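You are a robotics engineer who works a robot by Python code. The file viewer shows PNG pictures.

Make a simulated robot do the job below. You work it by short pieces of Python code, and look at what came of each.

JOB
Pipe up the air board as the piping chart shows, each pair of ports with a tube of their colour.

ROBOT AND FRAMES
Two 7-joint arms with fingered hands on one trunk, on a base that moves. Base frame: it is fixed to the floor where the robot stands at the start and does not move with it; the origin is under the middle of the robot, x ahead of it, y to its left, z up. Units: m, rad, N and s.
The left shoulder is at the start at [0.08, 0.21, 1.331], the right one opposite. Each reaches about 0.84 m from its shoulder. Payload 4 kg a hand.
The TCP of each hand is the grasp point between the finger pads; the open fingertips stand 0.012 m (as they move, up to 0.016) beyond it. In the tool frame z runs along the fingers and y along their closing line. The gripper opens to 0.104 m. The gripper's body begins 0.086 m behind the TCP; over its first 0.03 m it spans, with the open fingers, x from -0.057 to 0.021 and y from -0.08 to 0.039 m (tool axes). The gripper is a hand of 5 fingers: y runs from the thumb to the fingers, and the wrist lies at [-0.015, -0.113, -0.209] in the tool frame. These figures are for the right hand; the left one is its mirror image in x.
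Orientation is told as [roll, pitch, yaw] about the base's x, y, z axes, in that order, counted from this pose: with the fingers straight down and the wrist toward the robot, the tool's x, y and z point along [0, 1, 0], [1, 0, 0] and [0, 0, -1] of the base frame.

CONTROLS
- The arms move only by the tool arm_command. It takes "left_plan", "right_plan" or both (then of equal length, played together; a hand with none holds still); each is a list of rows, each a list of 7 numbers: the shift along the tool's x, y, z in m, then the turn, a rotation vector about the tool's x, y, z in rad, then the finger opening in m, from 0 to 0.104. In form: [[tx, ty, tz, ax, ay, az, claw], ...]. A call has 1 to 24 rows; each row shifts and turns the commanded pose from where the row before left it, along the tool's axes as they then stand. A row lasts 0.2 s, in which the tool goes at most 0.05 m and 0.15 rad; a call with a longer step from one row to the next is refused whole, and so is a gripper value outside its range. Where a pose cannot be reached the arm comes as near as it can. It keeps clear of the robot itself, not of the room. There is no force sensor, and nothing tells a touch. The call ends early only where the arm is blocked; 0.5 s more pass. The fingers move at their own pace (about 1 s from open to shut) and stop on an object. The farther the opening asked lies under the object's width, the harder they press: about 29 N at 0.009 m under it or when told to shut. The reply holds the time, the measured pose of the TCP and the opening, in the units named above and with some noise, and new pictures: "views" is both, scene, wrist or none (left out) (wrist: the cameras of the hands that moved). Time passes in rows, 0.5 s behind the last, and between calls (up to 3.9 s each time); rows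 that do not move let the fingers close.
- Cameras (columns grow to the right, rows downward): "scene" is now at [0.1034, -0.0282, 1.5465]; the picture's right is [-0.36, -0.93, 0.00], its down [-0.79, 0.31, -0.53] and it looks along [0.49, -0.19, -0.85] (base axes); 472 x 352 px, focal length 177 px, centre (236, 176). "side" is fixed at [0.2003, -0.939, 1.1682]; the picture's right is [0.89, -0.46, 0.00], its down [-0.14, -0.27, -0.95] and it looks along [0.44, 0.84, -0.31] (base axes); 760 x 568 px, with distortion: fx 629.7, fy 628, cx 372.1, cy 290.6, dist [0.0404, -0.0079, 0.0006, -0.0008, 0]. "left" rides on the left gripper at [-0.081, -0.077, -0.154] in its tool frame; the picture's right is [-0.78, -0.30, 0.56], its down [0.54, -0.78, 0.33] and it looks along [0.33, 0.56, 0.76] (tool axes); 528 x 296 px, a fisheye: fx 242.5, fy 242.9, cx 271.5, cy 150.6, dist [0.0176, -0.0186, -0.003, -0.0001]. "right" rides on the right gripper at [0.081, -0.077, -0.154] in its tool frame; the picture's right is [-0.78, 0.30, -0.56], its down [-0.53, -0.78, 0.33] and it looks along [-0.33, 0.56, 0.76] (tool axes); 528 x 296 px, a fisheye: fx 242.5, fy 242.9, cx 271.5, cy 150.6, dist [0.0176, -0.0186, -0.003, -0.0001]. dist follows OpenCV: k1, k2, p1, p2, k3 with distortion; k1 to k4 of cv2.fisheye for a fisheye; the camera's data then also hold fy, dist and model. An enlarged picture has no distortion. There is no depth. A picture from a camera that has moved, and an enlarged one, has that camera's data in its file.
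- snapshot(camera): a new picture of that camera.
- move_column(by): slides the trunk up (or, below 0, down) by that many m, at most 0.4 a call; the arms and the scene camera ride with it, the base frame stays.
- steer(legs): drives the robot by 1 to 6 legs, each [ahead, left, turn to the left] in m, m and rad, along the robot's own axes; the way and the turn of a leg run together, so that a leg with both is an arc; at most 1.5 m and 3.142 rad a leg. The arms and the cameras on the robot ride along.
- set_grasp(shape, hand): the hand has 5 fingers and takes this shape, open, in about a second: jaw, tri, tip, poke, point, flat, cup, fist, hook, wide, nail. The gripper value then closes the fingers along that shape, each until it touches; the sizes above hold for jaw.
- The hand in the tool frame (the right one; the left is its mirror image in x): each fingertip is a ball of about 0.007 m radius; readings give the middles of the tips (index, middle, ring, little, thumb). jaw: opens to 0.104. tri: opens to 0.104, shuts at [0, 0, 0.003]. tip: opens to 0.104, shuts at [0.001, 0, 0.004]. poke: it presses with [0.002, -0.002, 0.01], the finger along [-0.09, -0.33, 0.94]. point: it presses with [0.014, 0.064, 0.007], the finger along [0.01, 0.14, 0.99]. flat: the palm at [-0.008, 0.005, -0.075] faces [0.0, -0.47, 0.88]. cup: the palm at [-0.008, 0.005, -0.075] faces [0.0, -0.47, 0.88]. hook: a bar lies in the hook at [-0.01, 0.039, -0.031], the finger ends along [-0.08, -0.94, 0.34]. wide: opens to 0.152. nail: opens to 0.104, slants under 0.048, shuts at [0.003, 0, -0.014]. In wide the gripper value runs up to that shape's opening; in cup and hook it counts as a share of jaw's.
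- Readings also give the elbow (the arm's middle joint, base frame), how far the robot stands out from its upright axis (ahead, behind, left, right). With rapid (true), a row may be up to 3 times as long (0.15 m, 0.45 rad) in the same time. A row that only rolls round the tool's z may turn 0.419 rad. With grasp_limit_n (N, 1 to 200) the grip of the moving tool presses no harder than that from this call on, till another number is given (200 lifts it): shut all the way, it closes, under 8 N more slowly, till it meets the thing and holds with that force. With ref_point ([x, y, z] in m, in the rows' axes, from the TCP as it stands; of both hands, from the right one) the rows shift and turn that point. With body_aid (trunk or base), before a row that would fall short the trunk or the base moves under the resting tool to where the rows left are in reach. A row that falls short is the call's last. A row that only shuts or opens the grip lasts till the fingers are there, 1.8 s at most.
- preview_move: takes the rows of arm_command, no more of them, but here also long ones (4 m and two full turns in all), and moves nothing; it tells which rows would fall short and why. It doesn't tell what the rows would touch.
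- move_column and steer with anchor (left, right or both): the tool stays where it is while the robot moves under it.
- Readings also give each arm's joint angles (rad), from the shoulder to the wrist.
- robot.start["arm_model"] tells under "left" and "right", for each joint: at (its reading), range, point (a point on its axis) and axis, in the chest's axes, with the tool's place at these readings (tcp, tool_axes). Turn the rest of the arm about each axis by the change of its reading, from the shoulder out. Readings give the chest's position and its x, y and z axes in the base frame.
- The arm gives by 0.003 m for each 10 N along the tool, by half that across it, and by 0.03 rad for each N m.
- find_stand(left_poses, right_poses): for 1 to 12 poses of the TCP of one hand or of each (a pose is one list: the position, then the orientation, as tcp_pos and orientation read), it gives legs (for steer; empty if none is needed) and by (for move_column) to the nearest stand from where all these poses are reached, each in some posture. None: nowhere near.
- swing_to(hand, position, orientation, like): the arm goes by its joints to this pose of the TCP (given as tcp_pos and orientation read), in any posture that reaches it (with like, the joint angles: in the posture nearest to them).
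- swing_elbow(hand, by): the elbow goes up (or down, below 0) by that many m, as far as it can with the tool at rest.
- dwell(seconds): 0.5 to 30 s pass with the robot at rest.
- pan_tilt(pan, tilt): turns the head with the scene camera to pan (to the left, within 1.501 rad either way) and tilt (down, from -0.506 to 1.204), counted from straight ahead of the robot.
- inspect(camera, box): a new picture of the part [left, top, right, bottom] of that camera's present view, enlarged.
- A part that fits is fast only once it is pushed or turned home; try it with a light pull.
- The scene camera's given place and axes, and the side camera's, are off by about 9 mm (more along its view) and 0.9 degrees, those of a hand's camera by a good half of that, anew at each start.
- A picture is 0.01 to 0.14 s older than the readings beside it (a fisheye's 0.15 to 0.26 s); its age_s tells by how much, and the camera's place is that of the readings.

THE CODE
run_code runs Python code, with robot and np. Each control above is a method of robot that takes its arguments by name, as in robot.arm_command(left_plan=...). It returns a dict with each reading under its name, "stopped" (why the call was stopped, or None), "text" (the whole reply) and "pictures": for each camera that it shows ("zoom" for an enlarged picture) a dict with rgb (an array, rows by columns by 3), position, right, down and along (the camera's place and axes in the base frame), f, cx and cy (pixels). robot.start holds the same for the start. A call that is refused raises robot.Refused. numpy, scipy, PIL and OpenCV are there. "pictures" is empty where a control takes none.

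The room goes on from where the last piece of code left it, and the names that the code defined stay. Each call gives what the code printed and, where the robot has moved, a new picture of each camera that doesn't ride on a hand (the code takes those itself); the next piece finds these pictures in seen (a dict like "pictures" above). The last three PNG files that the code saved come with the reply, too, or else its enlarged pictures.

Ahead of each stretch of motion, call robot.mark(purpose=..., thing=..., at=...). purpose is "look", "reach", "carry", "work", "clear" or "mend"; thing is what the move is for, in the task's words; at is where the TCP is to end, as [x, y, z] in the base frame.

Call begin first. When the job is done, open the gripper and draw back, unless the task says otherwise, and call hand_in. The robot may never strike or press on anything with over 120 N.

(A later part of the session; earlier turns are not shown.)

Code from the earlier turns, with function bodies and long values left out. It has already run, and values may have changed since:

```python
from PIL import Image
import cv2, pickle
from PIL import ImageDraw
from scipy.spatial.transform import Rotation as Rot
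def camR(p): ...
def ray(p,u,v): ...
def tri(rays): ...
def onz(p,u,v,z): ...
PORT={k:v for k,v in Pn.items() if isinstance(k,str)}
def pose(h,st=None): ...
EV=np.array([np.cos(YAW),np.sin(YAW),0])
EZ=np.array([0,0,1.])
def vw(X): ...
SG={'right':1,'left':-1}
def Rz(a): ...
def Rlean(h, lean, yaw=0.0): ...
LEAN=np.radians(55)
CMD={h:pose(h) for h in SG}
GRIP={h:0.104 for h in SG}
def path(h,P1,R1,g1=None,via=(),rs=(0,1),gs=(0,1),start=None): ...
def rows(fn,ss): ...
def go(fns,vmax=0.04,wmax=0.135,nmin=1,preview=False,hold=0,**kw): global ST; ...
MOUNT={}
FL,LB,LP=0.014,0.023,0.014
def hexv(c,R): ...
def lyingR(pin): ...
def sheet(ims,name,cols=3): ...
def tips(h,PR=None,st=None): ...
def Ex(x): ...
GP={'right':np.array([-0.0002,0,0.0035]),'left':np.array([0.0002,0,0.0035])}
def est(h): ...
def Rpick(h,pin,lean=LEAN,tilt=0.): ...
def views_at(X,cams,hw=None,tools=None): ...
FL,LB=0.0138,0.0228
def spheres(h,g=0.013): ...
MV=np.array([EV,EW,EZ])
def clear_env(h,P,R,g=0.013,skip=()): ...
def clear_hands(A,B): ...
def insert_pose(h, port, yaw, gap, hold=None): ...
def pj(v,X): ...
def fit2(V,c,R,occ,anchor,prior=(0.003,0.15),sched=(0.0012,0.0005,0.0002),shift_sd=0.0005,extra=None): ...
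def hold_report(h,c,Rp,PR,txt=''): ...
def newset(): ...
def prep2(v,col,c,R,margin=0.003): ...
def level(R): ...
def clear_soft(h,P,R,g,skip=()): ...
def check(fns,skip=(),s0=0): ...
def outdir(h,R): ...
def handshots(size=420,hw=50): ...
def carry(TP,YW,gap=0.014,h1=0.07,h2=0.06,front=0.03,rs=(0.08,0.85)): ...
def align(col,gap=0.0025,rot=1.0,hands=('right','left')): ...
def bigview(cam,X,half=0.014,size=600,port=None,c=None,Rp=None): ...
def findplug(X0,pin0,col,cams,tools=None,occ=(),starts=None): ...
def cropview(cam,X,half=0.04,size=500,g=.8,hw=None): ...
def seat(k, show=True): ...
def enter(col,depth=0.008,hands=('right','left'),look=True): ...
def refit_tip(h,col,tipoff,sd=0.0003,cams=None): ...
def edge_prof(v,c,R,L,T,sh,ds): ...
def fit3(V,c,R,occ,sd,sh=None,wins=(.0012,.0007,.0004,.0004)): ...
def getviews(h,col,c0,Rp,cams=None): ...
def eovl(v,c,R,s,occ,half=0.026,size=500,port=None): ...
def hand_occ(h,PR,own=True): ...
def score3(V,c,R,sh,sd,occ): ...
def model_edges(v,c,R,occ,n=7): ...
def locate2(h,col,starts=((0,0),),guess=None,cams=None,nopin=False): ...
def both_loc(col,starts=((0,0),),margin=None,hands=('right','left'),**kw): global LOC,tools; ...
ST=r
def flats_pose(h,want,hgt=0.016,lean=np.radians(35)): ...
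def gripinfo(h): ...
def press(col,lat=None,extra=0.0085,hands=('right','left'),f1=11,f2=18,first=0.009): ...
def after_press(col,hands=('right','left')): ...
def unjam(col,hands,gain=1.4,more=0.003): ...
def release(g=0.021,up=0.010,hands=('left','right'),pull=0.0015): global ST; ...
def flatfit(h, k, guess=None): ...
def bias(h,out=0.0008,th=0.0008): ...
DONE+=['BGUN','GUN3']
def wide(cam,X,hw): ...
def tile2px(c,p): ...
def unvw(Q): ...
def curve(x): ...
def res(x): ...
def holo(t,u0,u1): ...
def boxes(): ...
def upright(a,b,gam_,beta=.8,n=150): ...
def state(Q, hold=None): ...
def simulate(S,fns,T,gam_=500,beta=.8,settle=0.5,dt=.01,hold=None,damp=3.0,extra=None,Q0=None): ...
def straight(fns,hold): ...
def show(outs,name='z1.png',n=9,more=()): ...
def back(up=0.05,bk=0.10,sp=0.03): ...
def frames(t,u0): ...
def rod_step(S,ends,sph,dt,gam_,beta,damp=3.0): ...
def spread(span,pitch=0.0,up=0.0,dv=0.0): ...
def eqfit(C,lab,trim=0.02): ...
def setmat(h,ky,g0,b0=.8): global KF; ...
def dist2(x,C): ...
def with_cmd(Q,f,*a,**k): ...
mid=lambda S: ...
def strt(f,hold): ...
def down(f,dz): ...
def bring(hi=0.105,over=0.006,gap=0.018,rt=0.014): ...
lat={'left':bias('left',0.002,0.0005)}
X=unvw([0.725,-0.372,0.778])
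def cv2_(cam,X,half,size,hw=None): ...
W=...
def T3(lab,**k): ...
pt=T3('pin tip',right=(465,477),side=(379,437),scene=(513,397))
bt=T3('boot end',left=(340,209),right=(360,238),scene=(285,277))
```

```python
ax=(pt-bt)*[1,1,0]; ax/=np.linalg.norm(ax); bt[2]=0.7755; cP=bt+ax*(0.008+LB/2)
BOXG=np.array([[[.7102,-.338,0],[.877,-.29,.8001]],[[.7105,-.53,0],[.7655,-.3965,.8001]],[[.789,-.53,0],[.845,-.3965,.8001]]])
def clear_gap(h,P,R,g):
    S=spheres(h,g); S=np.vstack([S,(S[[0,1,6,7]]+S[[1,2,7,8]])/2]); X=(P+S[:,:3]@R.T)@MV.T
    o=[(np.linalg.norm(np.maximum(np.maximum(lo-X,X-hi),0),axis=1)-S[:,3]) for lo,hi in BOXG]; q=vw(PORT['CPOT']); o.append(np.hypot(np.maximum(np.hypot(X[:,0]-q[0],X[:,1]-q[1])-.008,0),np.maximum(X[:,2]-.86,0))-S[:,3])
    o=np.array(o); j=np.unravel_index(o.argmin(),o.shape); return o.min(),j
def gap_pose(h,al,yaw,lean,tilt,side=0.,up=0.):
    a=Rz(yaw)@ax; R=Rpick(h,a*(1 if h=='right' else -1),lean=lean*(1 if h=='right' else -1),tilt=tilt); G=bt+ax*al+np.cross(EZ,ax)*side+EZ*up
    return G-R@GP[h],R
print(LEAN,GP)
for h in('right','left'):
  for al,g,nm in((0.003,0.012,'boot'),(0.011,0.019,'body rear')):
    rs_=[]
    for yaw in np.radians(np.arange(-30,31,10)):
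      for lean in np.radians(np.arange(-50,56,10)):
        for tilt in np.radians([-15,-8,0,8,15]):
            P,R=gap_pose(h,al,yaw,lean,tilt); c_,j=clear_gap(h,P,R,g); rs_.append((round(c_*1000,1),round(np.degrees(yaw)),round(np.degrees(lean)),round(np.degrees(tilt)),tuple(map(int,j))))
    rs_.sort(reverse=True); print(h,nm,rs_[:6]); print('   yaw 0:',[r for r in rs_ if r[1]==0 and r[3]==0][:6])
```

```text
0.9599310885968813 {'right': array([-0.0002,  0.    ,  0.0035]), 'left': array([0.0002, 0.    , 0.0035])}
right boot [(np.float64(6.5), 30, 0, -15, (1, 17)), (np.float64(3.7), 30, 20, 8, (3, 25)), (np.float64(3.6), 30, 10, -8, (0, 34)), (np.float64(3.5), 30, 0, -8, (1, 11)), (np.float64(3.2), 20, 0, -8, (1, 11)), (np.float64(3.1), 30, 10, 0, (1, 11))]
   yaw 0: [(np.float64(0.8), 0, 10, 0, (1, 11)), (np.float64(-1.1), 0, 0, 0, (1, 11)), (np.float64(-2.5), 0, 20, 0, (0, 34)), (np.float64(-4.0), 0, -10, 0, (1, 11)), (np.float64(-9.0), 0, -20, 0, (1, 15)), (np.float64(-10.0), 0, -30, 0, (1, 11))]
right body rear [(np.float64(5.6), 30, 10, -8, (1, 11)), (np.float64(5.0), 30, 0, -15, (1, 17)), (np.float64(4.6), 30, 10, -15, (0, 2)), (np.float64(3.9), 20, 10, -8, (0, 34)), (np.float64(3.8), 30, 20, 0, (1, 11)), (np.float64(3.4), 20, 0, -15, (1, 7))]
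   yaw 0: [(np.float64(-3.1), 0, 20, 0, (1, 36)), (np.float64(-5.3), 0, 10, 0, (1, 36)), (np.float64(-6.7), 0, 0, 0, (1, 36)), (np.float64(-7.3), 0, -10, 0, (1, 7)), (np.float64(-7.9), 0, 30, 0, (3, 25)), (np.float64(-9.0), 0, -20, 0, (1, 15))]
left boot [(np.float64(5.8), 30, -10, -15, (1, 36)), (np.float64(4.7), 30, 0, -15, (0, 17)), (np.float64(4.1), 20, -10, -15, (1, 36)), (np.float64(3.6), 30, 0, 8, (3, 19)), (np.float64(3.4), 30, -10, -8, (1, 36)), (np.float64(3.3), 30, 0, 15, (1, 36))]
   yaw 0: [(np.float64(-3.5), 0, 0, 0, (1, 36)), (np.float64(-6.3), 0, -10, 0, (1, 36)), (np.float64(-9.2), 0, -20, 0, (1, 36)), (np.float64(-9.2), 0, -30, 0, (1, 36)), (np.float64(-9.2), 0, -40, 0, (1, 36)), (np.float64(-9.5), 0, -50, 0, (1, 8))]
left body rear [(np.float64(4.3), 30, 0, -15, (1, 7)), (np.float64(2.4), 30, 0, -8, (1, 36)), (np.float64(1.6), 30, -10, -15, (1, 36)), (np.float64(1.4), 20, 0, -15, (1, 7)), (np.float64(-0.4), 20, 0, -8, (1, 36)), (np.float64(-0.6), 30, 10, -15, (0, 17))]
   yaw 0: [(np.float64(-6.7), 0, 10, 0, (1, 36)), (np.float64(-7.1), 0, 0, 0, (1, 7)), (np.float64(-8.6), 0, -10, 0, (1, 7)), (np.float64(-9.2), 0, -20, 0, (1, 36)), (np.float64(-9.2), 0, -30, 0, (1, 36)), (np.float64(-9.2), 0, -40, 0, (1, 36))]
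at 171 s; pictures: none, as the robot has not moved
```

```python
def reach(h,P,R,g=0.013):
    f={h:path(h,P,R,g)}; ss=np.linspace(0,1,9)[1:]; t=robot.preview_move(**{h+'_plan':rows(f[h],ss)})['text']; return t.split('\n')[0][:200]
def holdp(piv,back=0.005):
    a=np.array([-np.sin(piv),0,np.cos(piv)]); x=np.array([0,1.,0]); return GP['right']+a*back,np.array([x,np.cross(a,x),a]).T
for piv in(60,70,78):
    for y in(50,65,80,95):
        P,R=insert_pose('right','POT1',np.radians(y),-0.006,holdp(np.radians(piv))); P2=P-EZ*.007
        print(piv,y,'%.4f %s'%clear_env('right',P,R),'%.4f %s'%clear_env('right',P2,R),reach('right',P,R))
for yaw,lean,tilt in((25,10,-8),(30,15,-5),(30,20,0),(35,20,-5),(35,25,0)):
    P,R=gap_pose('right',0.011,*np.radians([yaw,lean,tilt])); print(yaw,lean,tilt,[round(clear_gap('right',P+EZ*z,R,.020)[0]*1000,1) for z in(0,.01,.02,.03)],reach('right',P,R))
```

```text
60 50 0.0005 POT -0.0041 POT every row is in reach
60 65 0.0069 POT -0.0001 POT every row is in reach
60 80 0.0088 POT 0.0029 POT every row is in reach
60 95 0.0131 POT 0.0086 POT right hand would fall short: row 8 (row 8: the arm would meet the other arm; short by 0.001 m and 0.122 rad; the last pose is in reach with the trunk moved by 0.05 m; with body_aid the robot looks for
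70 50 -0.0072 POT -0.0085 POT every row is in reach
70 65 -0.0015 POT -0.0085 POT every row is in reach
70 80 0.0006 POT -0.0034 POT every row is in reach
70 95 0.0061 POT 0.0038 POT every row is in reach
78 50 -0.0100 POT -0.0100 POT every row is in reach
78 65 -0.0078 POT -0.0100 POT every row is in reach
78 80 -0.0057 POT -0.0062 POT every row is in reach
78 95 0.0013 POT 0.0008 POT every row is in reach
25 10 -8 [np.float64(5.2), np.float64(6.0), np.float64(6.3), np.float64(8.0)] right hand would fall short: row 8 (row 8: the arm would meet the other arm; short by 0.009 m and 0.122 rad; the last pose is in reach with the trunk moved by -0.1 m; with body_aid the robot looks for
30 15 -5 [np.float64(5.3), np.float64(7.6), np.float64(7.6), np.float64(8.8)] right hand would fall short: row 8 (row 8: the arm would meet the other arm; short by 0.009 m and 0.122 rad; the last pose is in reach with the trunk moved by -0.05 m; with body_aid the robot looks fo
30 20 0 [np.float64(3.8), np.float64(7.5), np.float64(7.5), np.float64(8.3)] right hand would fall short: row 8 (row 8: the arm would meet the other arm; short by 0.009 m and 0.14 rad; the last pose is in reach with the trunk moved by -0.05 m; with body_aid the robot looks for
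35 20 -5 [np.float64(4.7), np.float64(8.9), np.float64(8.9), np.float64(10.1)] right hand would fall short: row 7, 8 (row 7: the arm would meet the other arm; short by 0.003 m and 0.052 rad; the last pose is in reach with the trunk moved by -0.1 m; with body_aid the robot looks 
35 25 0 [np.float64(3.4), np.float64(5.7), np.float64(6.2), np.float64(9.5)] right hand would fall short: row 7, 8 (row 7: the arm would meet the other arm; short by 0.004 m and 0.052 rad; the last pose is in reach with the trunk moved by -0.05 m; with body_aid the robot looks
at 171 s; pictures: scene, side
```

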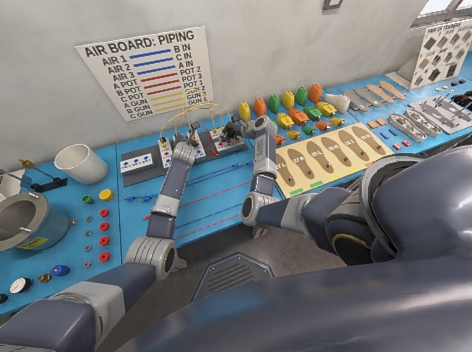

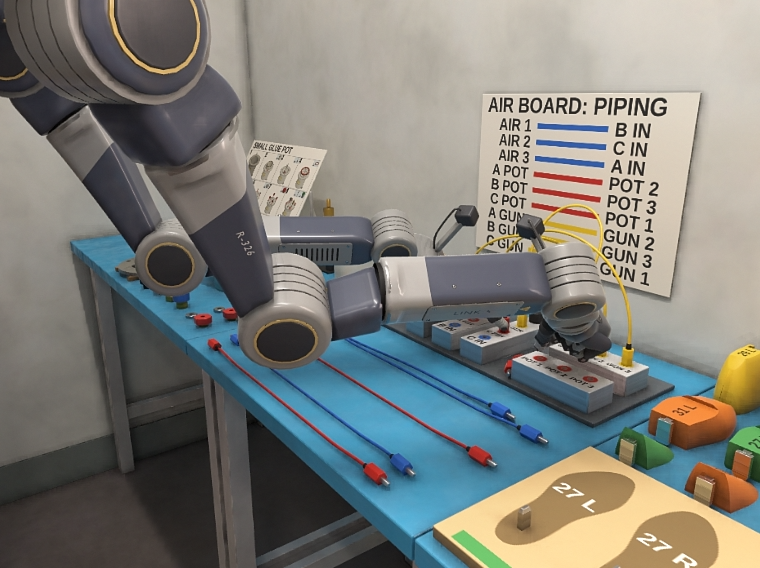

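```python
def swept(phi,lean,tilt=0,back=0.0305,pull=0.0):
    a=Rz(phi)@ax; G=np.r_[pt[:2],.7755]-EV*(0.001+pull)-a*back; R=Rpick('right',a,lean=lean,tilt=tilt); return G-R@GP['right'],R
for phi in(30,40,50):
    print(phi,vw(swept(np.radians(phi),0)[0]),[(l,round(clear_gap('right',*swept(np.radians(phi),np.radians(l)),.017)[0]*1000,1),int(clear_gap('right',*swept(np.radians(phi),np.radians(l)),.017)[1][1])) for l in(20,25,30,35,40)])
# left hand's way out
P0_,R0_=est('left')[0]; o=outdir('left',R0_)
for d in([-.06,.16,.05],[-.08,.2,.06],[-.04,.2,.06]):
    PLw=P0_+unvw(d); print(d,[round(clear_hands((PLw,R0_),q),3) for q in(swept(.7,.55),gap_pose('right',0.011,*np.radians([35,22,-3])),insert_pose('right','POT1',np.radians(92),0.0,holdp(np.radians(62))))],'cam',vw(PLw+R0_@MOUNT['left'][0]),clear_env('left',PLw,R0_),clear_soft('left',PLw,R0_,.021))
    b=dict(position=PLw+R0_@MOUNT['left'][0]); c_=(PORT['POT1']-b['position'])@(R0_@MOUNT['left'][1]); print('   POT1 seen at angles',np.degrees(np.arctan2(c_[:2],c_[2])).round())
```

```text
30 [ 0.7202 -0.3655  0.779 ] [(20, np.float64(-0.8), 34), (25, np.float64(-3.5), 34), (30, np.float64(-6.1), 34), (35, np.float64(-8.1), 34), (40, np.float64(-9.1), 34)]
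40 [ 0.7152 -0.3637  0.779 ] [(20, np.float64(6.1), 34), (25, np.float64(4.2), 34), (30, np.float64(2.6), 34), (35, np.float64(0.7), 8), (40, np.float64(-2.4), 8)]
50 [ 0.7099 -0.3629  0.779 ] [(20, np.float64(5.1), 8), (25, np.float64(1.9), 8), (30, np.float64(-1.4), 8), (35, np.float64(-4.5), 8), (40, np.float64(-7.3), 8)]
[-0.06, 0.16, 0.05] [np.float64(0.012), np.float64(0.026), np.float64(0.109)] cam [ 0.6331 -0.1656  1.0354] (np.float64(0.05654691506358845), 'A') (np.float64(0.08568140585591102), 'arch1')
   POT1 seen at angles [50. 32.]
[-0.08, 0.2, 0.06] [np.float64(0.04), np.float64(0.062), np.float64(0.147)] cam [ 0.6131 -0.1256  1.0454] (np.float64(0.07521254141155678), 'AIR') (np.float64(0.10879578647716076), "(2, 'L')")
   POT1 seen at angles [52. 31.]
[-0.04, 0.2, 0.06] [np.float64(0.057), np.float64(0.067), np.float64(0.154)] cam [ 0.6531 -0.1256  1.0454] (np.float64(0.06635339934304318), 'AIR') (np.float64(0.0955306980687132), 'arch1')
   POT1 seen at angles [54. 39.]
at 171 s; pictures: none, as the robot has not moved
```

```python
best=[]
for yaw in(30,35,40):
  for lean in(18,22,26,30):
    for tilt in(-8,-4,0,4):
      for al in(.017,.0195):
        P,R=gap_pose('right',al,*np.radians([yaw,lean,tilt])); T=P+np.array([[0,.0205,.004],[0,-.0205,.003]])@R.T
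        dd=[np.hypot(max(abs((t-cP)@ax)-LB/2,0),max(abs((t-cP)@np.cross(EZ,ax))-.0081,0))-.007 for t in T]
        best.append((round(min(clear_gap('right',P+EZ*z,R,.027)[0] for z in(0,.01,.02))*1000,1),yaw,lean,tilt,al,np.round(np.array(dd)*1000,1).tolist()))
best.sort(reverse=True); print(*best[:10],sep='\n')
```

```text
(np.float64(6.0), 40, 22, -8, 0.017, [1.6, 0.7])
(np.float64(6.0), 40, 18, -4, 0.017, [1.7, 0.8])
(np.float64(6.0), 40, 18, -8, 0.017, [1.5, 0.7])
(np.float64(5.9), 40, 26, 0, 0.017, [1.7, 0.9])
(np.float64(5.9), 40, 22, -4, 0.017, [1.7, 0.8])
(np.float64(5.7), 40, 22, 0, 0.017, [1.7, 0.8])
(np.float64(5.4), 40, 26, 4, 0.017, [1.6, 0.8])
(np.float64(5.4), 40, 26, -4, 0.017, [1.7, 0.8])
(np.float64(4.5), 40, 26, -8, 0.0195, [0.7, 0.9])
(np.float64(4.5), 40, 22, 0, 0.0195, [0.8, 1.0])
at 171 s; pictures: none, as the robot has not moved
```

```python
robot.mark(purpose="clear",thing="red plug in C POT",at=[float(q) for q in PORT['CPOT']+EZ*0.03])
release(hands=('left',)); DONE+=['CPOT']
CMD['right']=est('right')[0]
Pg,Rg=gap_pose('right',0.017,*np.radians([38,25,-2])); P0_,R0_=CMD['left']; o=outdir('left',R0_); PLw=P0_+unvw([-.06,.20,.045]); Pr=CMD['right'][0]
fn={'left':path('left',PLw,Rlean('left',np.radians(32),np.radians(15)),0.023,via=[P0_+o*0.05+EZ*0.03,P0_+unvw([-.06,.15,.05])],rs=(.4,1)),
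    'right':path('right',Pg+EZ*0.04,Rg,0.030,via=[Pr+EZ*0.035,Pr+EZ*0.04-EV*0.02,Pg+EZ*0.075],rs=(0.08,.97),gs=(.2,.8))}
check(fn); go(fn,preview=True)
```

```text
left 0.0221 [array([13.4, 14.2, 27.1]), array([-16.9,  -6.2,  27. ])] 
hands apart 0.068 s=0.58 {'right': '0.0109 POT s=1.00 / 0.0402 arch1 s=0.03', 'left': '0.0016 CPOT s=0.00 / 0.0257 arch2 s=0.03'}
11 rows: every row is in reach
left fingertips at the last pose, as now bent (base frame): [[0.742, 0.0, 0.871], [0.708, 0.025, 0.911], [0.7, 0.04, 0.909], [0.693, 0.05, 0.908], [0.708, -0.014, 0.872]]
right fingertips at the last pose, as now bent (base frame): [[0.783, -0.269, 0.814], [0.776, -0.251, 0.875], [0.772, -0.262, 0.888], [0.769, -0.27, 0.898], [0.773, -0.269, 0.815]]
at 173 s; pictures: scene, side
```

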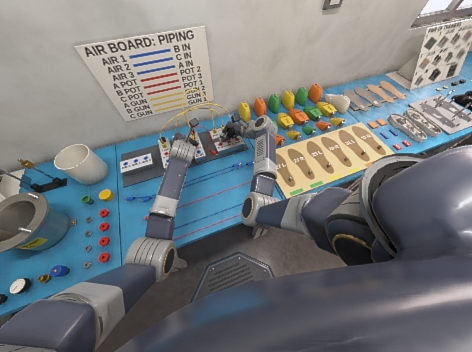

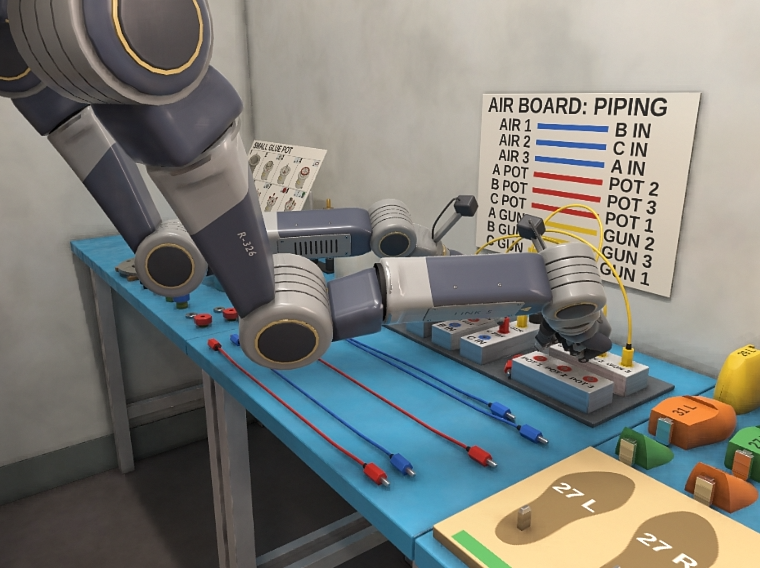

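```python
robot.mark(purpose="mend",thing="loose red plug beside the POT block",at=[float(q) for q in Pg+EZ*0.04])
go(fn,hold=1); tools=newset()
def gapview(c,a,name='z1.png',half=.045):
    global W
    W={cam:cropview(cam,c,half,600,hw=hw) for cam,hw in(('right',60),('left',40),('side',None),('scene',None))}; T=tips('right',tools['right']); ims=[]
    for cam,v in W.items():
        v['Rc']=camR(v); im=Image.fromarray(v['rgb']); d=ImageDraw.Draw(im); Hh=pj(v,hexv(c,lyingR(a))); hv=cv2.convexHull(Hh.astype(np.float32))[:,0]; d.polygon([tuple(p) for p in hv],outline='lime')
        for t in T[[0,4]]:
            u=pj(v,t); r=.007*v['f']/((t-v['position'])@v['along']); d.ellipse([*(u-r),*(u+r)],outline='cyan')
        u=pj(v,c+a*(LB/2+LP)); d.ellipse([*(u-3),*(u+3)],outline='magenta'); ims.append(im)
    sheet(ims,name,2)
gapview(cP,ax)
```

```text
left 12 rows; at [ 0.7173 -0.1037  0.8731] err mm [-0.6  4.3 -1.4] rot [-0.001  0.001  0.003] open 0.0221 q [0.098, 0.41, -0.009, 1.491, 0.351, -1.145, 0.351]
right 12 rows; at [ 0.7325 -0.3749  0.8182] err mm [ 1.2  0.9 -0.4] rot [-0.004  0.     0.005] open 0.03 q [-0.592, 0.754, 0.349, 0.894, -0.963, -1.269, 0.557]
at 177 s; pictures: scene, side, z1.png
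```

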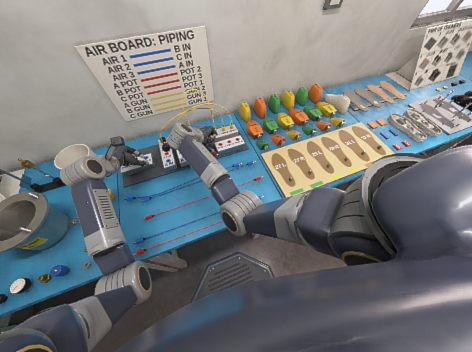

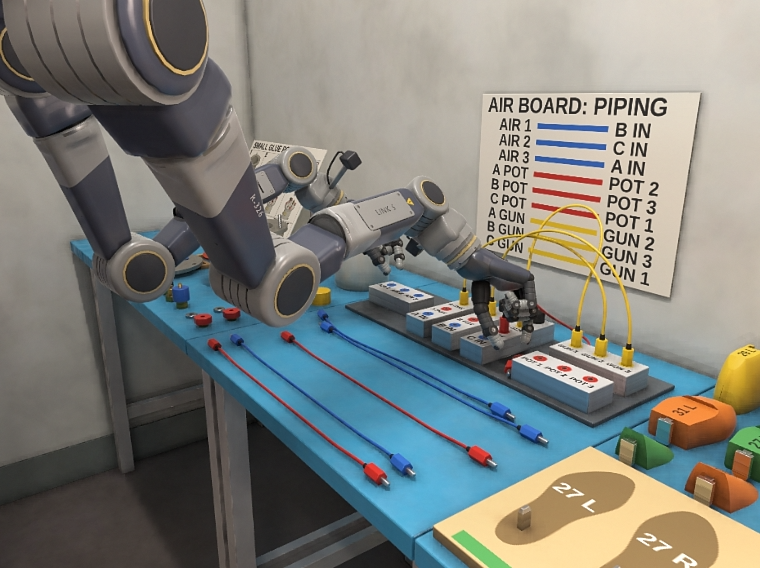

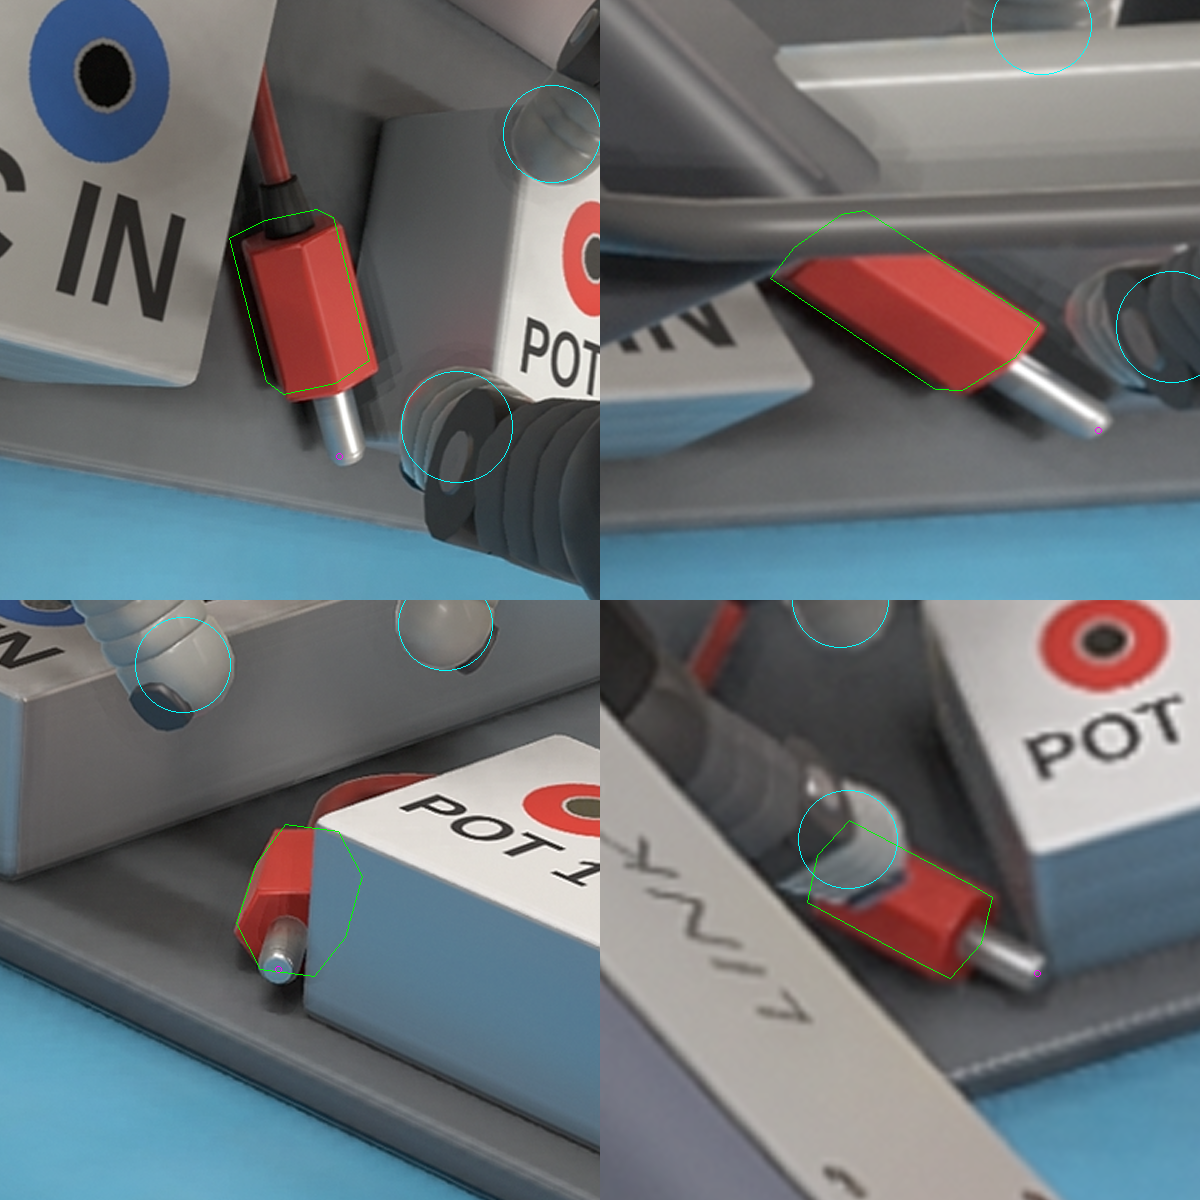

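```python
CMD['right']=tools['right']; P0_,R0_=CMD['right']; Ps,Rs=swept(np.radians(40),np.radians(25)); off=unvw([-.0005,-.0006,0])
pts=[(Pg+off+EZ*.024,Rg,.030),(Pg+off+EZ*.009,Rg,.030),(Pg+off+EZ*.0012,Rg,.030),((Pg+Ps)/2+EZ*.001,Rs,.025),(Ps+EZ*.0005,Rs,.020),(Ps+EZ*.0005,Rs,.020)]
print([round(clear_gap('right',*p)[0]*1000,1) for p in pts])
def go_poses(D,**kw):
    global ST
    pl={}
    for h,ps in D.items():
        P,R=CMD[h]; pl[h]=[]
        for Q,S,g in ps: pl[h].append([*map(float,R.T@(Q-P)),*map(float,Rot.from_matrix(R.T@S).as_rotvec()),float(g)]); P,R=Q,S
    ST=robot.arm_command(**{h+'_plan':p for h,p in pl.items()},**kw)
    for h,ps in D.items(): CMD[h]=ps[-1][:2]; GRIP[h]=ps[-1][2]; print(h,'at',vw(pose(h)[0]),'err',np.round(vw(pose(h)[0]-CMD[h][0])*1000,1),ST[h+'_gripper_width'],ST['stopped'] or '')
robot.mark(purpose="mend",thing="swing the loose red plug out of the corner and pinch it",at=[float(q) for q in Ps])
go_poses({'right':pts}); tools=newset()
a2=Rz(np.radians(40))@ax; c2=np.r_[pt[:2],.7755]-EV*.001-a2*(LB/2+LP); gapview(c2,a2)
```

```text
[np.float64(4.2), np.float64(4.2), np.float64(4.2), np.float64(3.8), np.float64(4.9), np.float64(4.9)]
right at [ 0.7165 -0.3624  0.7803] err [ 0.9 -0.1  1.2] 0.0202
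at 178 s; pictures: scene, side, z1.png
```

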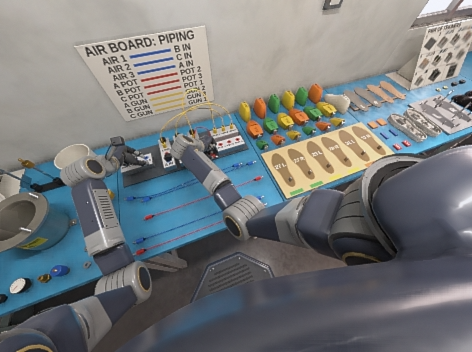

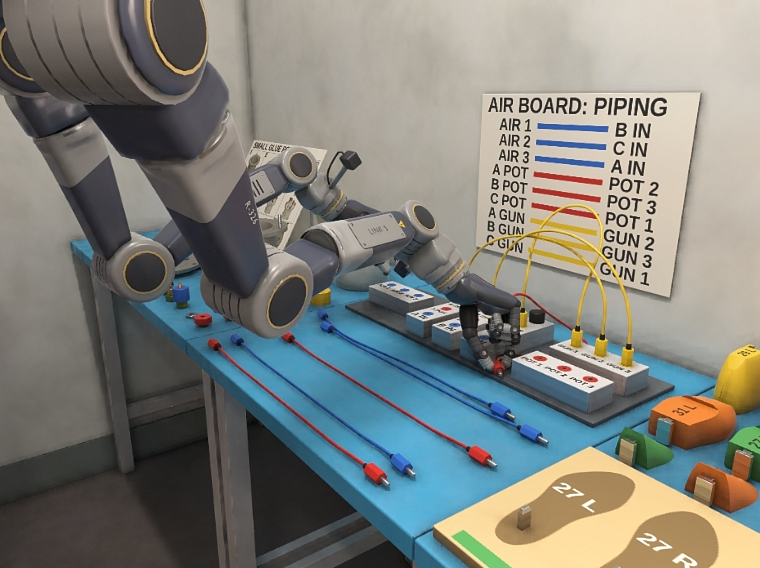

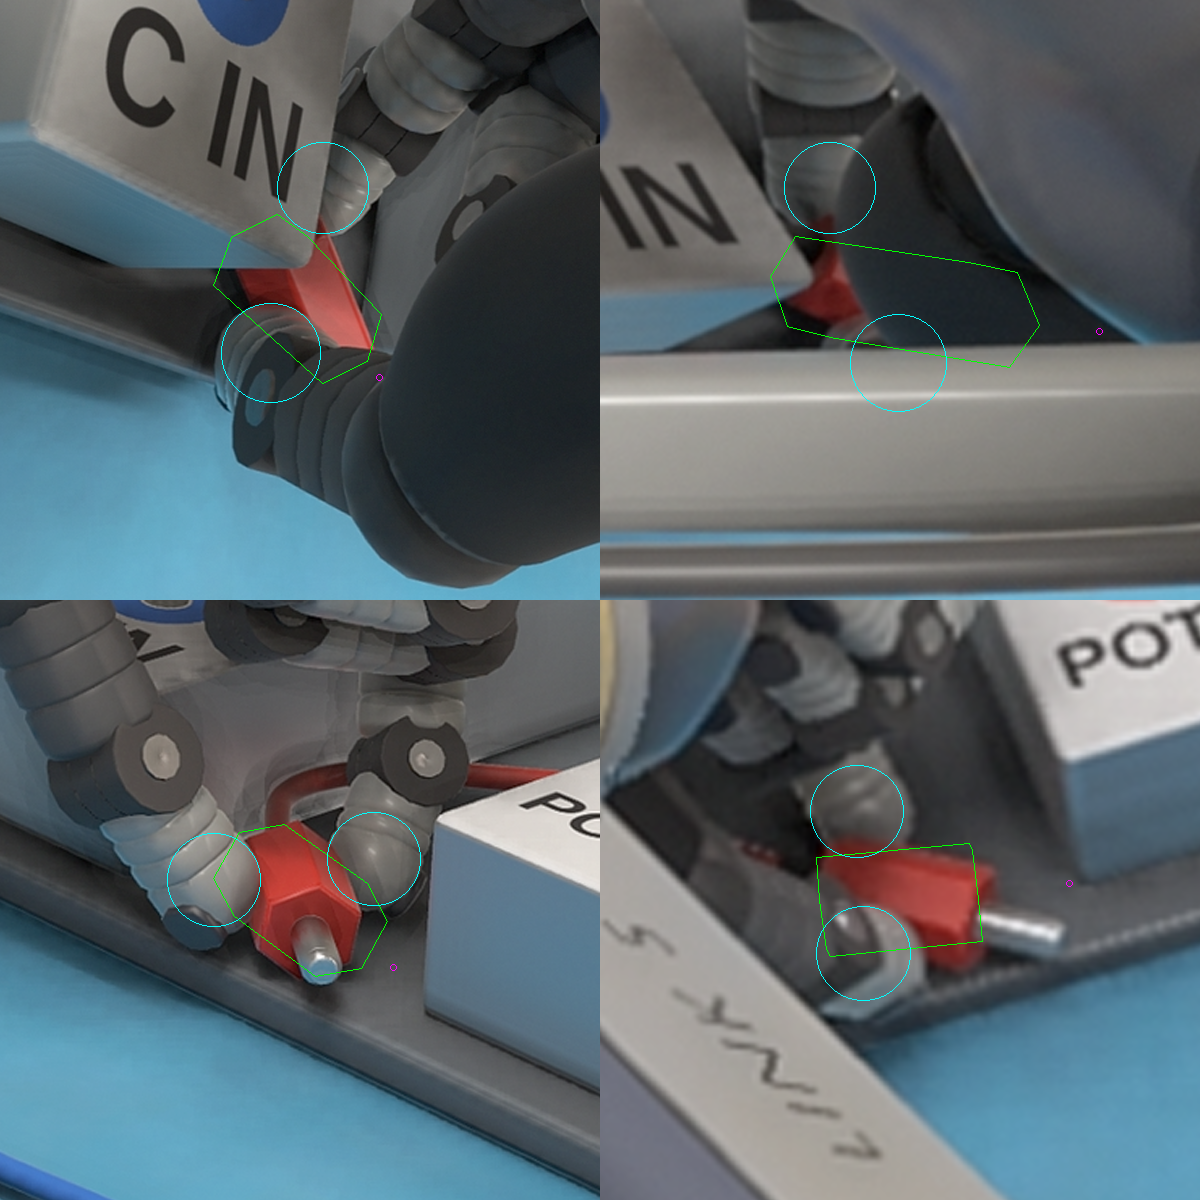

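```python
pt2=T3('pin tip',side=(320,366),scene=(459,338))
ff=T3('front',side=(308,327),scene=(379,324))
a2=(pt2-ff)*[1,1,0]; a2/=np.linalg.norm(a2); print(vw(a2))
def freefit(col,c,a,cams,h='right',rolls=(0,.5)):
    V=[]
    for cam in cams:
        v=views_at(c,[cam],tools=tools)[0]; prep2(v,col,c,lyingR(a),0.004); v['own']=cam==h; V.append(v)
    occ=hand_occ(h,tools[h]); sd=np.array([.0003 if v['cam'] not in SG else .0015 for v in V]); best=None
    for ro in rolls:
        R=lyingR(a)@Ex([0,0,ro]); cc,Rq,sh,cost,q=fit2(V,c,R,occ,(c,R),shift_sd=sd,prior=(0.002,0.1)); cc,Rq,sh,_=fit3(V,cc,Rq,occ,sd,sh,wins=(.0012,.0007,.0005,.0004)); sc=score3(V,cc,Rq,sh,sd,occ)-.15*cost
        if best is None or sc>best[3]: best=(cc,Rq,sh,sc)
    cc,Rq,sh,sc=best; hold_report(h,cc,Rq,tools[h],'score %.2f'%sc); print('centre',vw(cc),'axis',vw(Rq[:,2]),np.round(sh*1000,1).tolist())
    sheet([eovl(v,cc,Rq,s_,occ,size=600) for v,s_ in zip(V,sh)],'z1.png',3); return cc,Rq
c2,R2=freefit('r',np.r_[pt2[:2],.7755]-a2*(LB/2+LP),a2,['side','scene','right'])
T=tips('right',tools['right']); print([np.round((t-c2)@lyingR(R2[:,2])*1000,1) for t in T[[0,4]]])
```

```text
pin tip [ 0.6973 -0.3886  0.7768] [0.1 0.1]
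front [ 0.7047 -0.3785  0.7769] [0.5 0.5]
[-0.5959 -0.8031 -0.    ]
right score 0.48 centre [-5.8 -2.   6.6] tip [-26.8 -11.8  17.1] pivot 63.5 skew -22.0 roll -22 | world axis [-0.606 -0.795 -0.029]
centre [ 0.7123 -0.37    0.7763] axis [-0.6057 -0.7952 -0.0293] [[-0.0, 0.0], [-0.0, -0.0], [0.5, -0.0]]
[array([ 13.4,   0.8, -13.1]), array([-12.3,   1.9,  -2.6])]
at 178 s; pictures: z1.png
```

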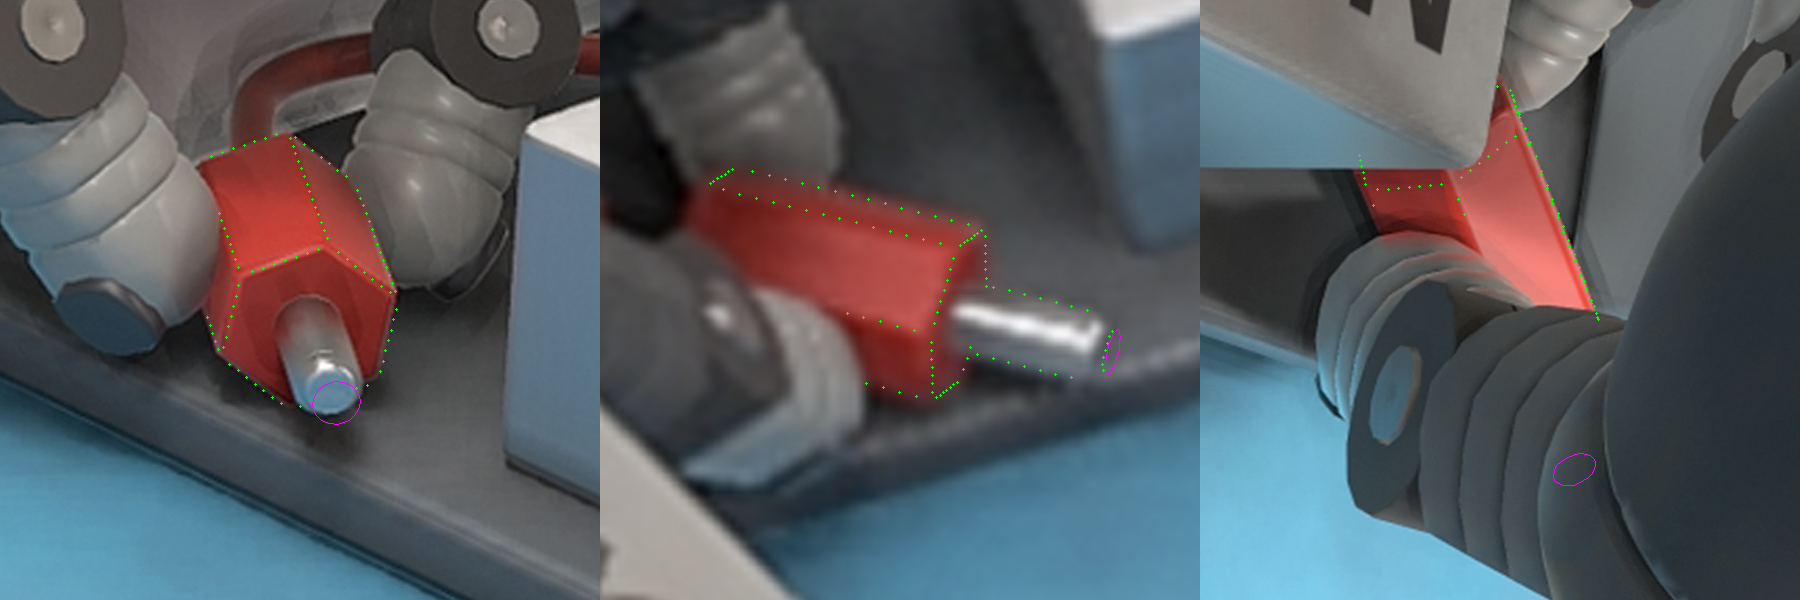

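```python
print(ST['right_fingertips'],ST['right_gripper_width'])
print(robot.snapshot(camera='right').keys())
a2=R2[:,2]*[1,1,0]; a2/=np.linalg.norm(a2)
for dy in(0,5,10):
  for lean in(20,25,30):
    o=[]
    for tilt in(-5,0,5):
      for pull in(0,.005):
        R=Rpick('right',Rz(np.radians(dy))@a2,lean=np.radians(lean),tilt=np.radians(tilt)); P=c2-a2*.004-EV*pull-R@GP['right']; c_,j=clear_gap('right',P,R,.022); o.append((tilt,pull,round(c_*1000,1),int(j[1])))
    print(dy,lean,*o)
```

```text
[[0.0001, 0.0154, 0.003], [-0.0097, -0.0029, -0.055], [-0.0252, -0.0079, -0.0624], [-0.0356, -0.0084, -0.0683], [-0.0002, -0.0124, 0.0019]] 0.0202
dict_keys(['stopped', 'text', 'taken', 'pictures'])
0 20 (-5, 0, np.float64(-0.9), 34) (-5, 0.005, np.float64(3.7), 34) (0, 0, np.float64(-0.9), 34) (0, 0.005, np.float64(3.0), 34) (5, 0, np.float64(-0.0), 1) (5, 0.005, np.float64(1.5), 11)
0 25 (-5, 0, np.float64(-3.1), 34) (-5, 0.005, np.float64(1.7), 34) (0, 0, np.float64(-3.4), 34) (0, 0.005, np.float64(0.7), 34) (5, 0, np.float64(-2.4), 34) (5, 0.005, np.float64(0.4), 34)
0 30 (-5, 0, np.float64(-5.1), 34) (-5, 0.005, np.float64(-0.1), 34) (0, 0, np.float64(-5.7), 34) (0, 0.005, np.float64(-1.4), 34) (5, 0, np.float64(-4.9), 34) (5, 0.005, np.float64(-2.0), 34)
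5 20 (-5, 0, np.float64(1.5), 34) (-5, 0.005, np.float64(6.1), 34) (0, 0, np.float64(1.1), 34) (0, 0.005, np.float64(5.2), 34) (5, 0, np.float64(1.5), 34) (5, 0.005, np.float64(3.2), 11)
5 25 (-5, 0, np.float64(-0.7), 34) (-5, 0.005, np.float64(4.1), 34) (0, 0, np.float64(-1.4), 34) (0, 0.005, np.float64(3.0), 34) (5, 0, np.float64(-1.1), 34) (5, 0.005, np.float64(2.3), 34)
5 30 (-5, 0, np.float64(-2.5), 34) (-5, 0.005, np.float64(2.5), 34) (0, 0, np.float64(-3.6), 34) (0, 0.005, np.float64(1.0), 34) (5, 0, np.float64(-3.6), 34) (5, 0.005, np.float64(0.1), 34)
10 20 (-5, 0, np.float64(3.9), 34) (-5, 0.005, np.float64(8.5), 34) (0, 0, np.float64(3.2), 34) (0, 0.005, np.float64(7.4), 34) (5, 0, np.float64(3.2), 34) (5, 0.005, np.float64(5.1), 11)
10 25 (-5, 0, np.float64(1.8), 34) (-5, 0.005, np.float64(6.6), 34) (0, 0, np.float64(0.8), 34) (0, 0.005, np.float64(5.3), 34) (5, 0, np.float64(0.6), 34) (5, 0.005, np.float64(4.3), 34)
10 30 (-5, 0, np.float64(0.0), 34) (-5, 0.005, np.float64(5.0), 34) (0, 0, np.float64(-1.3), 34) (0, 0.005, np.float64(3.4), 34) (5, 0, np.float64(-1.9), 34) (5, 0.005, np.float64(2.2), 34)
at 178 s; pictures: none, as the robot has not moved
```

```python
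CMD['right']=tools['right']; P0_,R0_=CMD['right']; GRIP['right']=0.020
R=Rpick('right',Rz(np.radians(7))@a2,lean=np.radians(27),tilt=np.radians(-2)); G=c2-a2*.0045-EV*.006; G[2]=0.7760; P=G-R@GP['right']
pts=[(P0_-EV*.006,R0_,.020),(P0_-EV*.006,R0_,.025),((P+P0_-EV*.006)/2,R0_@Ex(Rot.from_matrix(R0_.T@R).as_rotvec()/2),.025),(P,R,.025)]
print([round(clear_gap('right',*p)[0]*1000,1) for p in pts])
go_poses({'right':pts}); tools=newset(); print(ST['right_fingertips'][0::4])
c2,R2=freefit('r',c2-EV*.005,a2,['side','scene','right'])
T=tips('right',tools['right']); print([np.round((t-c2)@lyingR(R2[:,2])*1000,1) for t in T[[0,4]]])
```

```text
[np.float64(8.8), np.float64(9.3), np.float64(8.0), np.float64(4.7)]
right at [ 0.708  -0.3637  0.7792] err [-1.9  1.1  0.2] 0.0253 
[[0.0005, 0.0172, 0.0029], [0.0001, -0.016, 0.0006]]
right score 0.48 centre [-4.3  0.5  5.4] tip [-26.   -5.2  17.2] pivot 61.6 skew -12.8 roll -8 | world axis [-0.682 -0.73  -0.031]
centre [ 0.7059 -0.3701  0.7757] axis [-0.6824 -0.7303 -0.0314] [[-0.1, 0.1], [-0.0, -0.1], [0.1, 0.5]]
[array([15.1,  0.7, -9. ]), array([-17.5,   1.7,  -2.3])]
at 180 s; pictures: scene, side, z1.png
```

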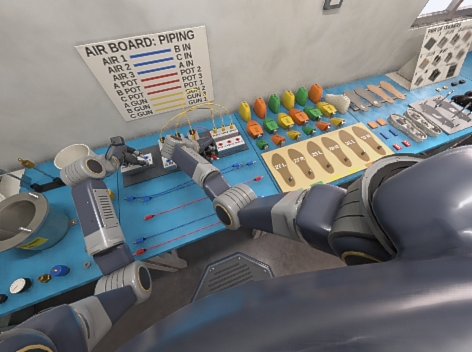

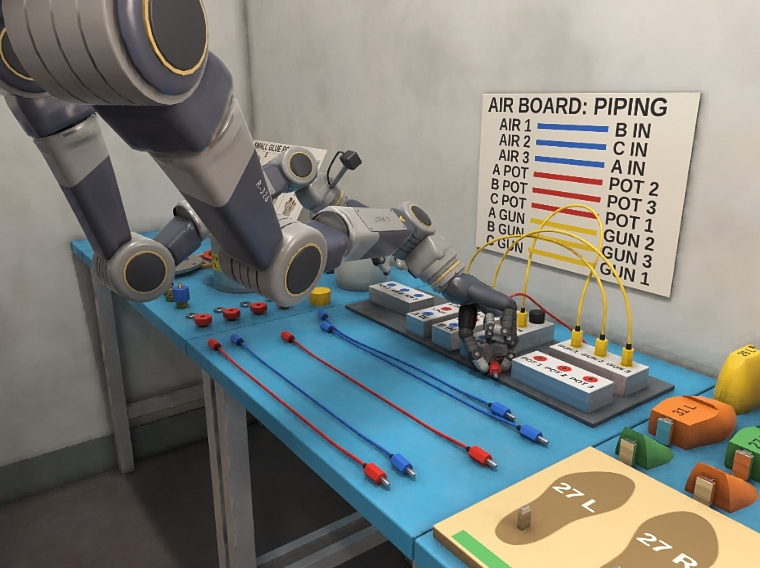

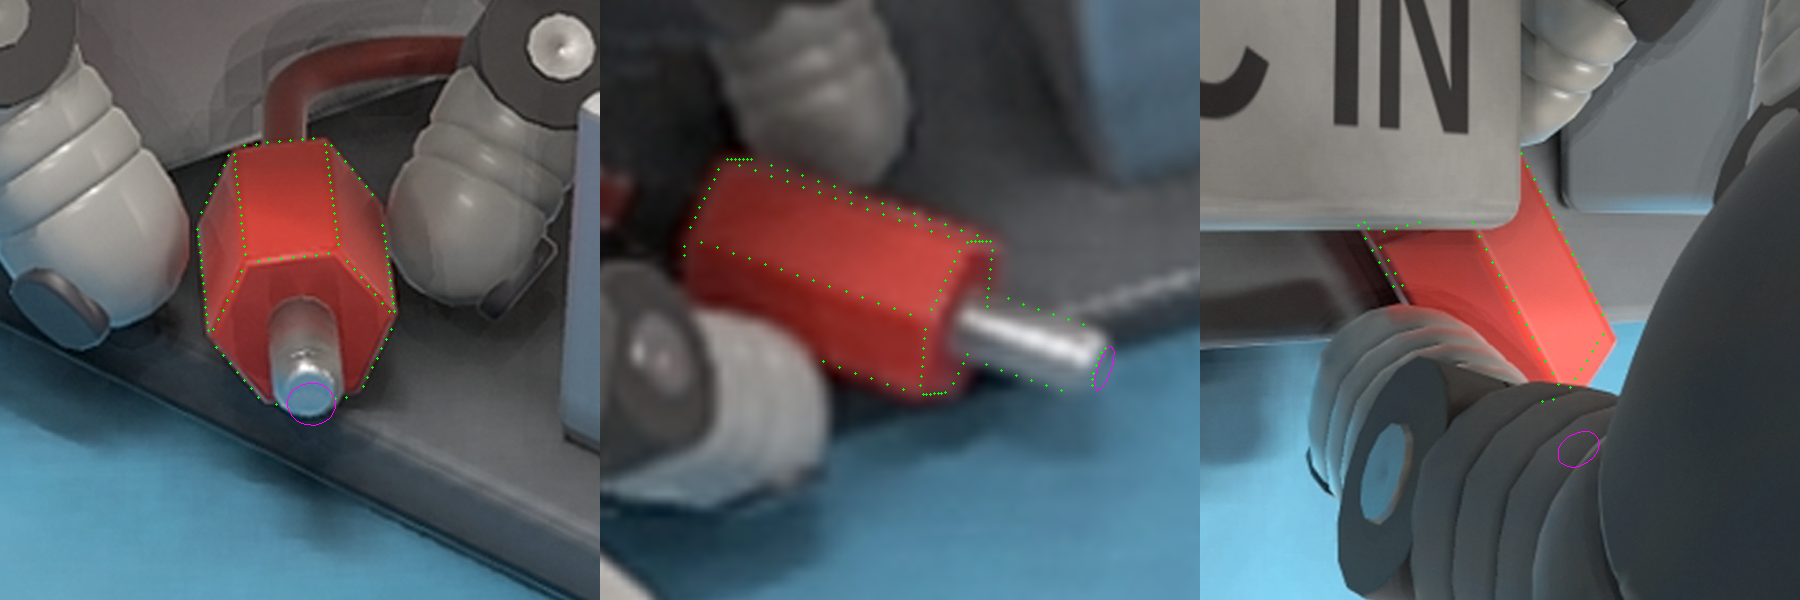

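```python
CMD['right']=tools['right']; P0_,R0_=CMD['right']; a2=R2[:,2]*[1,1,0]; a2/=np.linalg.norm(a2)
R=Rpick('right',Rz(np.radians(5))@a2,lean=np.radians(26),tilt=np.radians(0)); G=c2-a2*.0035-np.cross(EZ,a2)*.0005; G[2]=0.7756; P=G-R@GP['right']
print(np.round(vw(P-P0_)*1000,1),clear_gap('right',P,R,.02))
go_poses({'right':[(P,R,.025),(P,R,0.0)]},grasp_limit_n=6); tools=newset(); print(ST['right_fingertips'][0::4])
c2,R2=freefit('r',c2,a2,['side','scene','right'],rolls=(0,.3,-.3))
T=tips('right',tools['right']); print([np.round((t-c2)@lyingR(R2[:,2])*1000,1) for t in T[[0,4]]])
```

```text
[ 0.4 -1.5  0.1] (np.float64(0.0010687922808685635), (np.int64(0), np.int64(34)))
right at [ 0.7099 -0.3684  0.7808] err [ 0.9 -2.5  2.1] 0.0137 
[[0.0007, 0.0134, 0.0042], [0.0002, -0.0128, 0.0015]]
right score 0.43 centre [-3.5 -0.8  6.3] tip [-25.4  -1.5  19.1] pivot 59.5 skew -1.7 roll -10 | world axis [-0.638 -0.767 -0.072]
centre [ 0.7057 -0.3714  0.7764] axis [-0.6376 -0.767  -0.072 ] [[-0.0, 0.0], [-0.0, -0.0], [0.6, 0.0]]
[array([14. ,  0. , -5.1]), array([-12.2,   2.6,  -5.3])]
at 182 s; pictures: scene, side, z1.png
```

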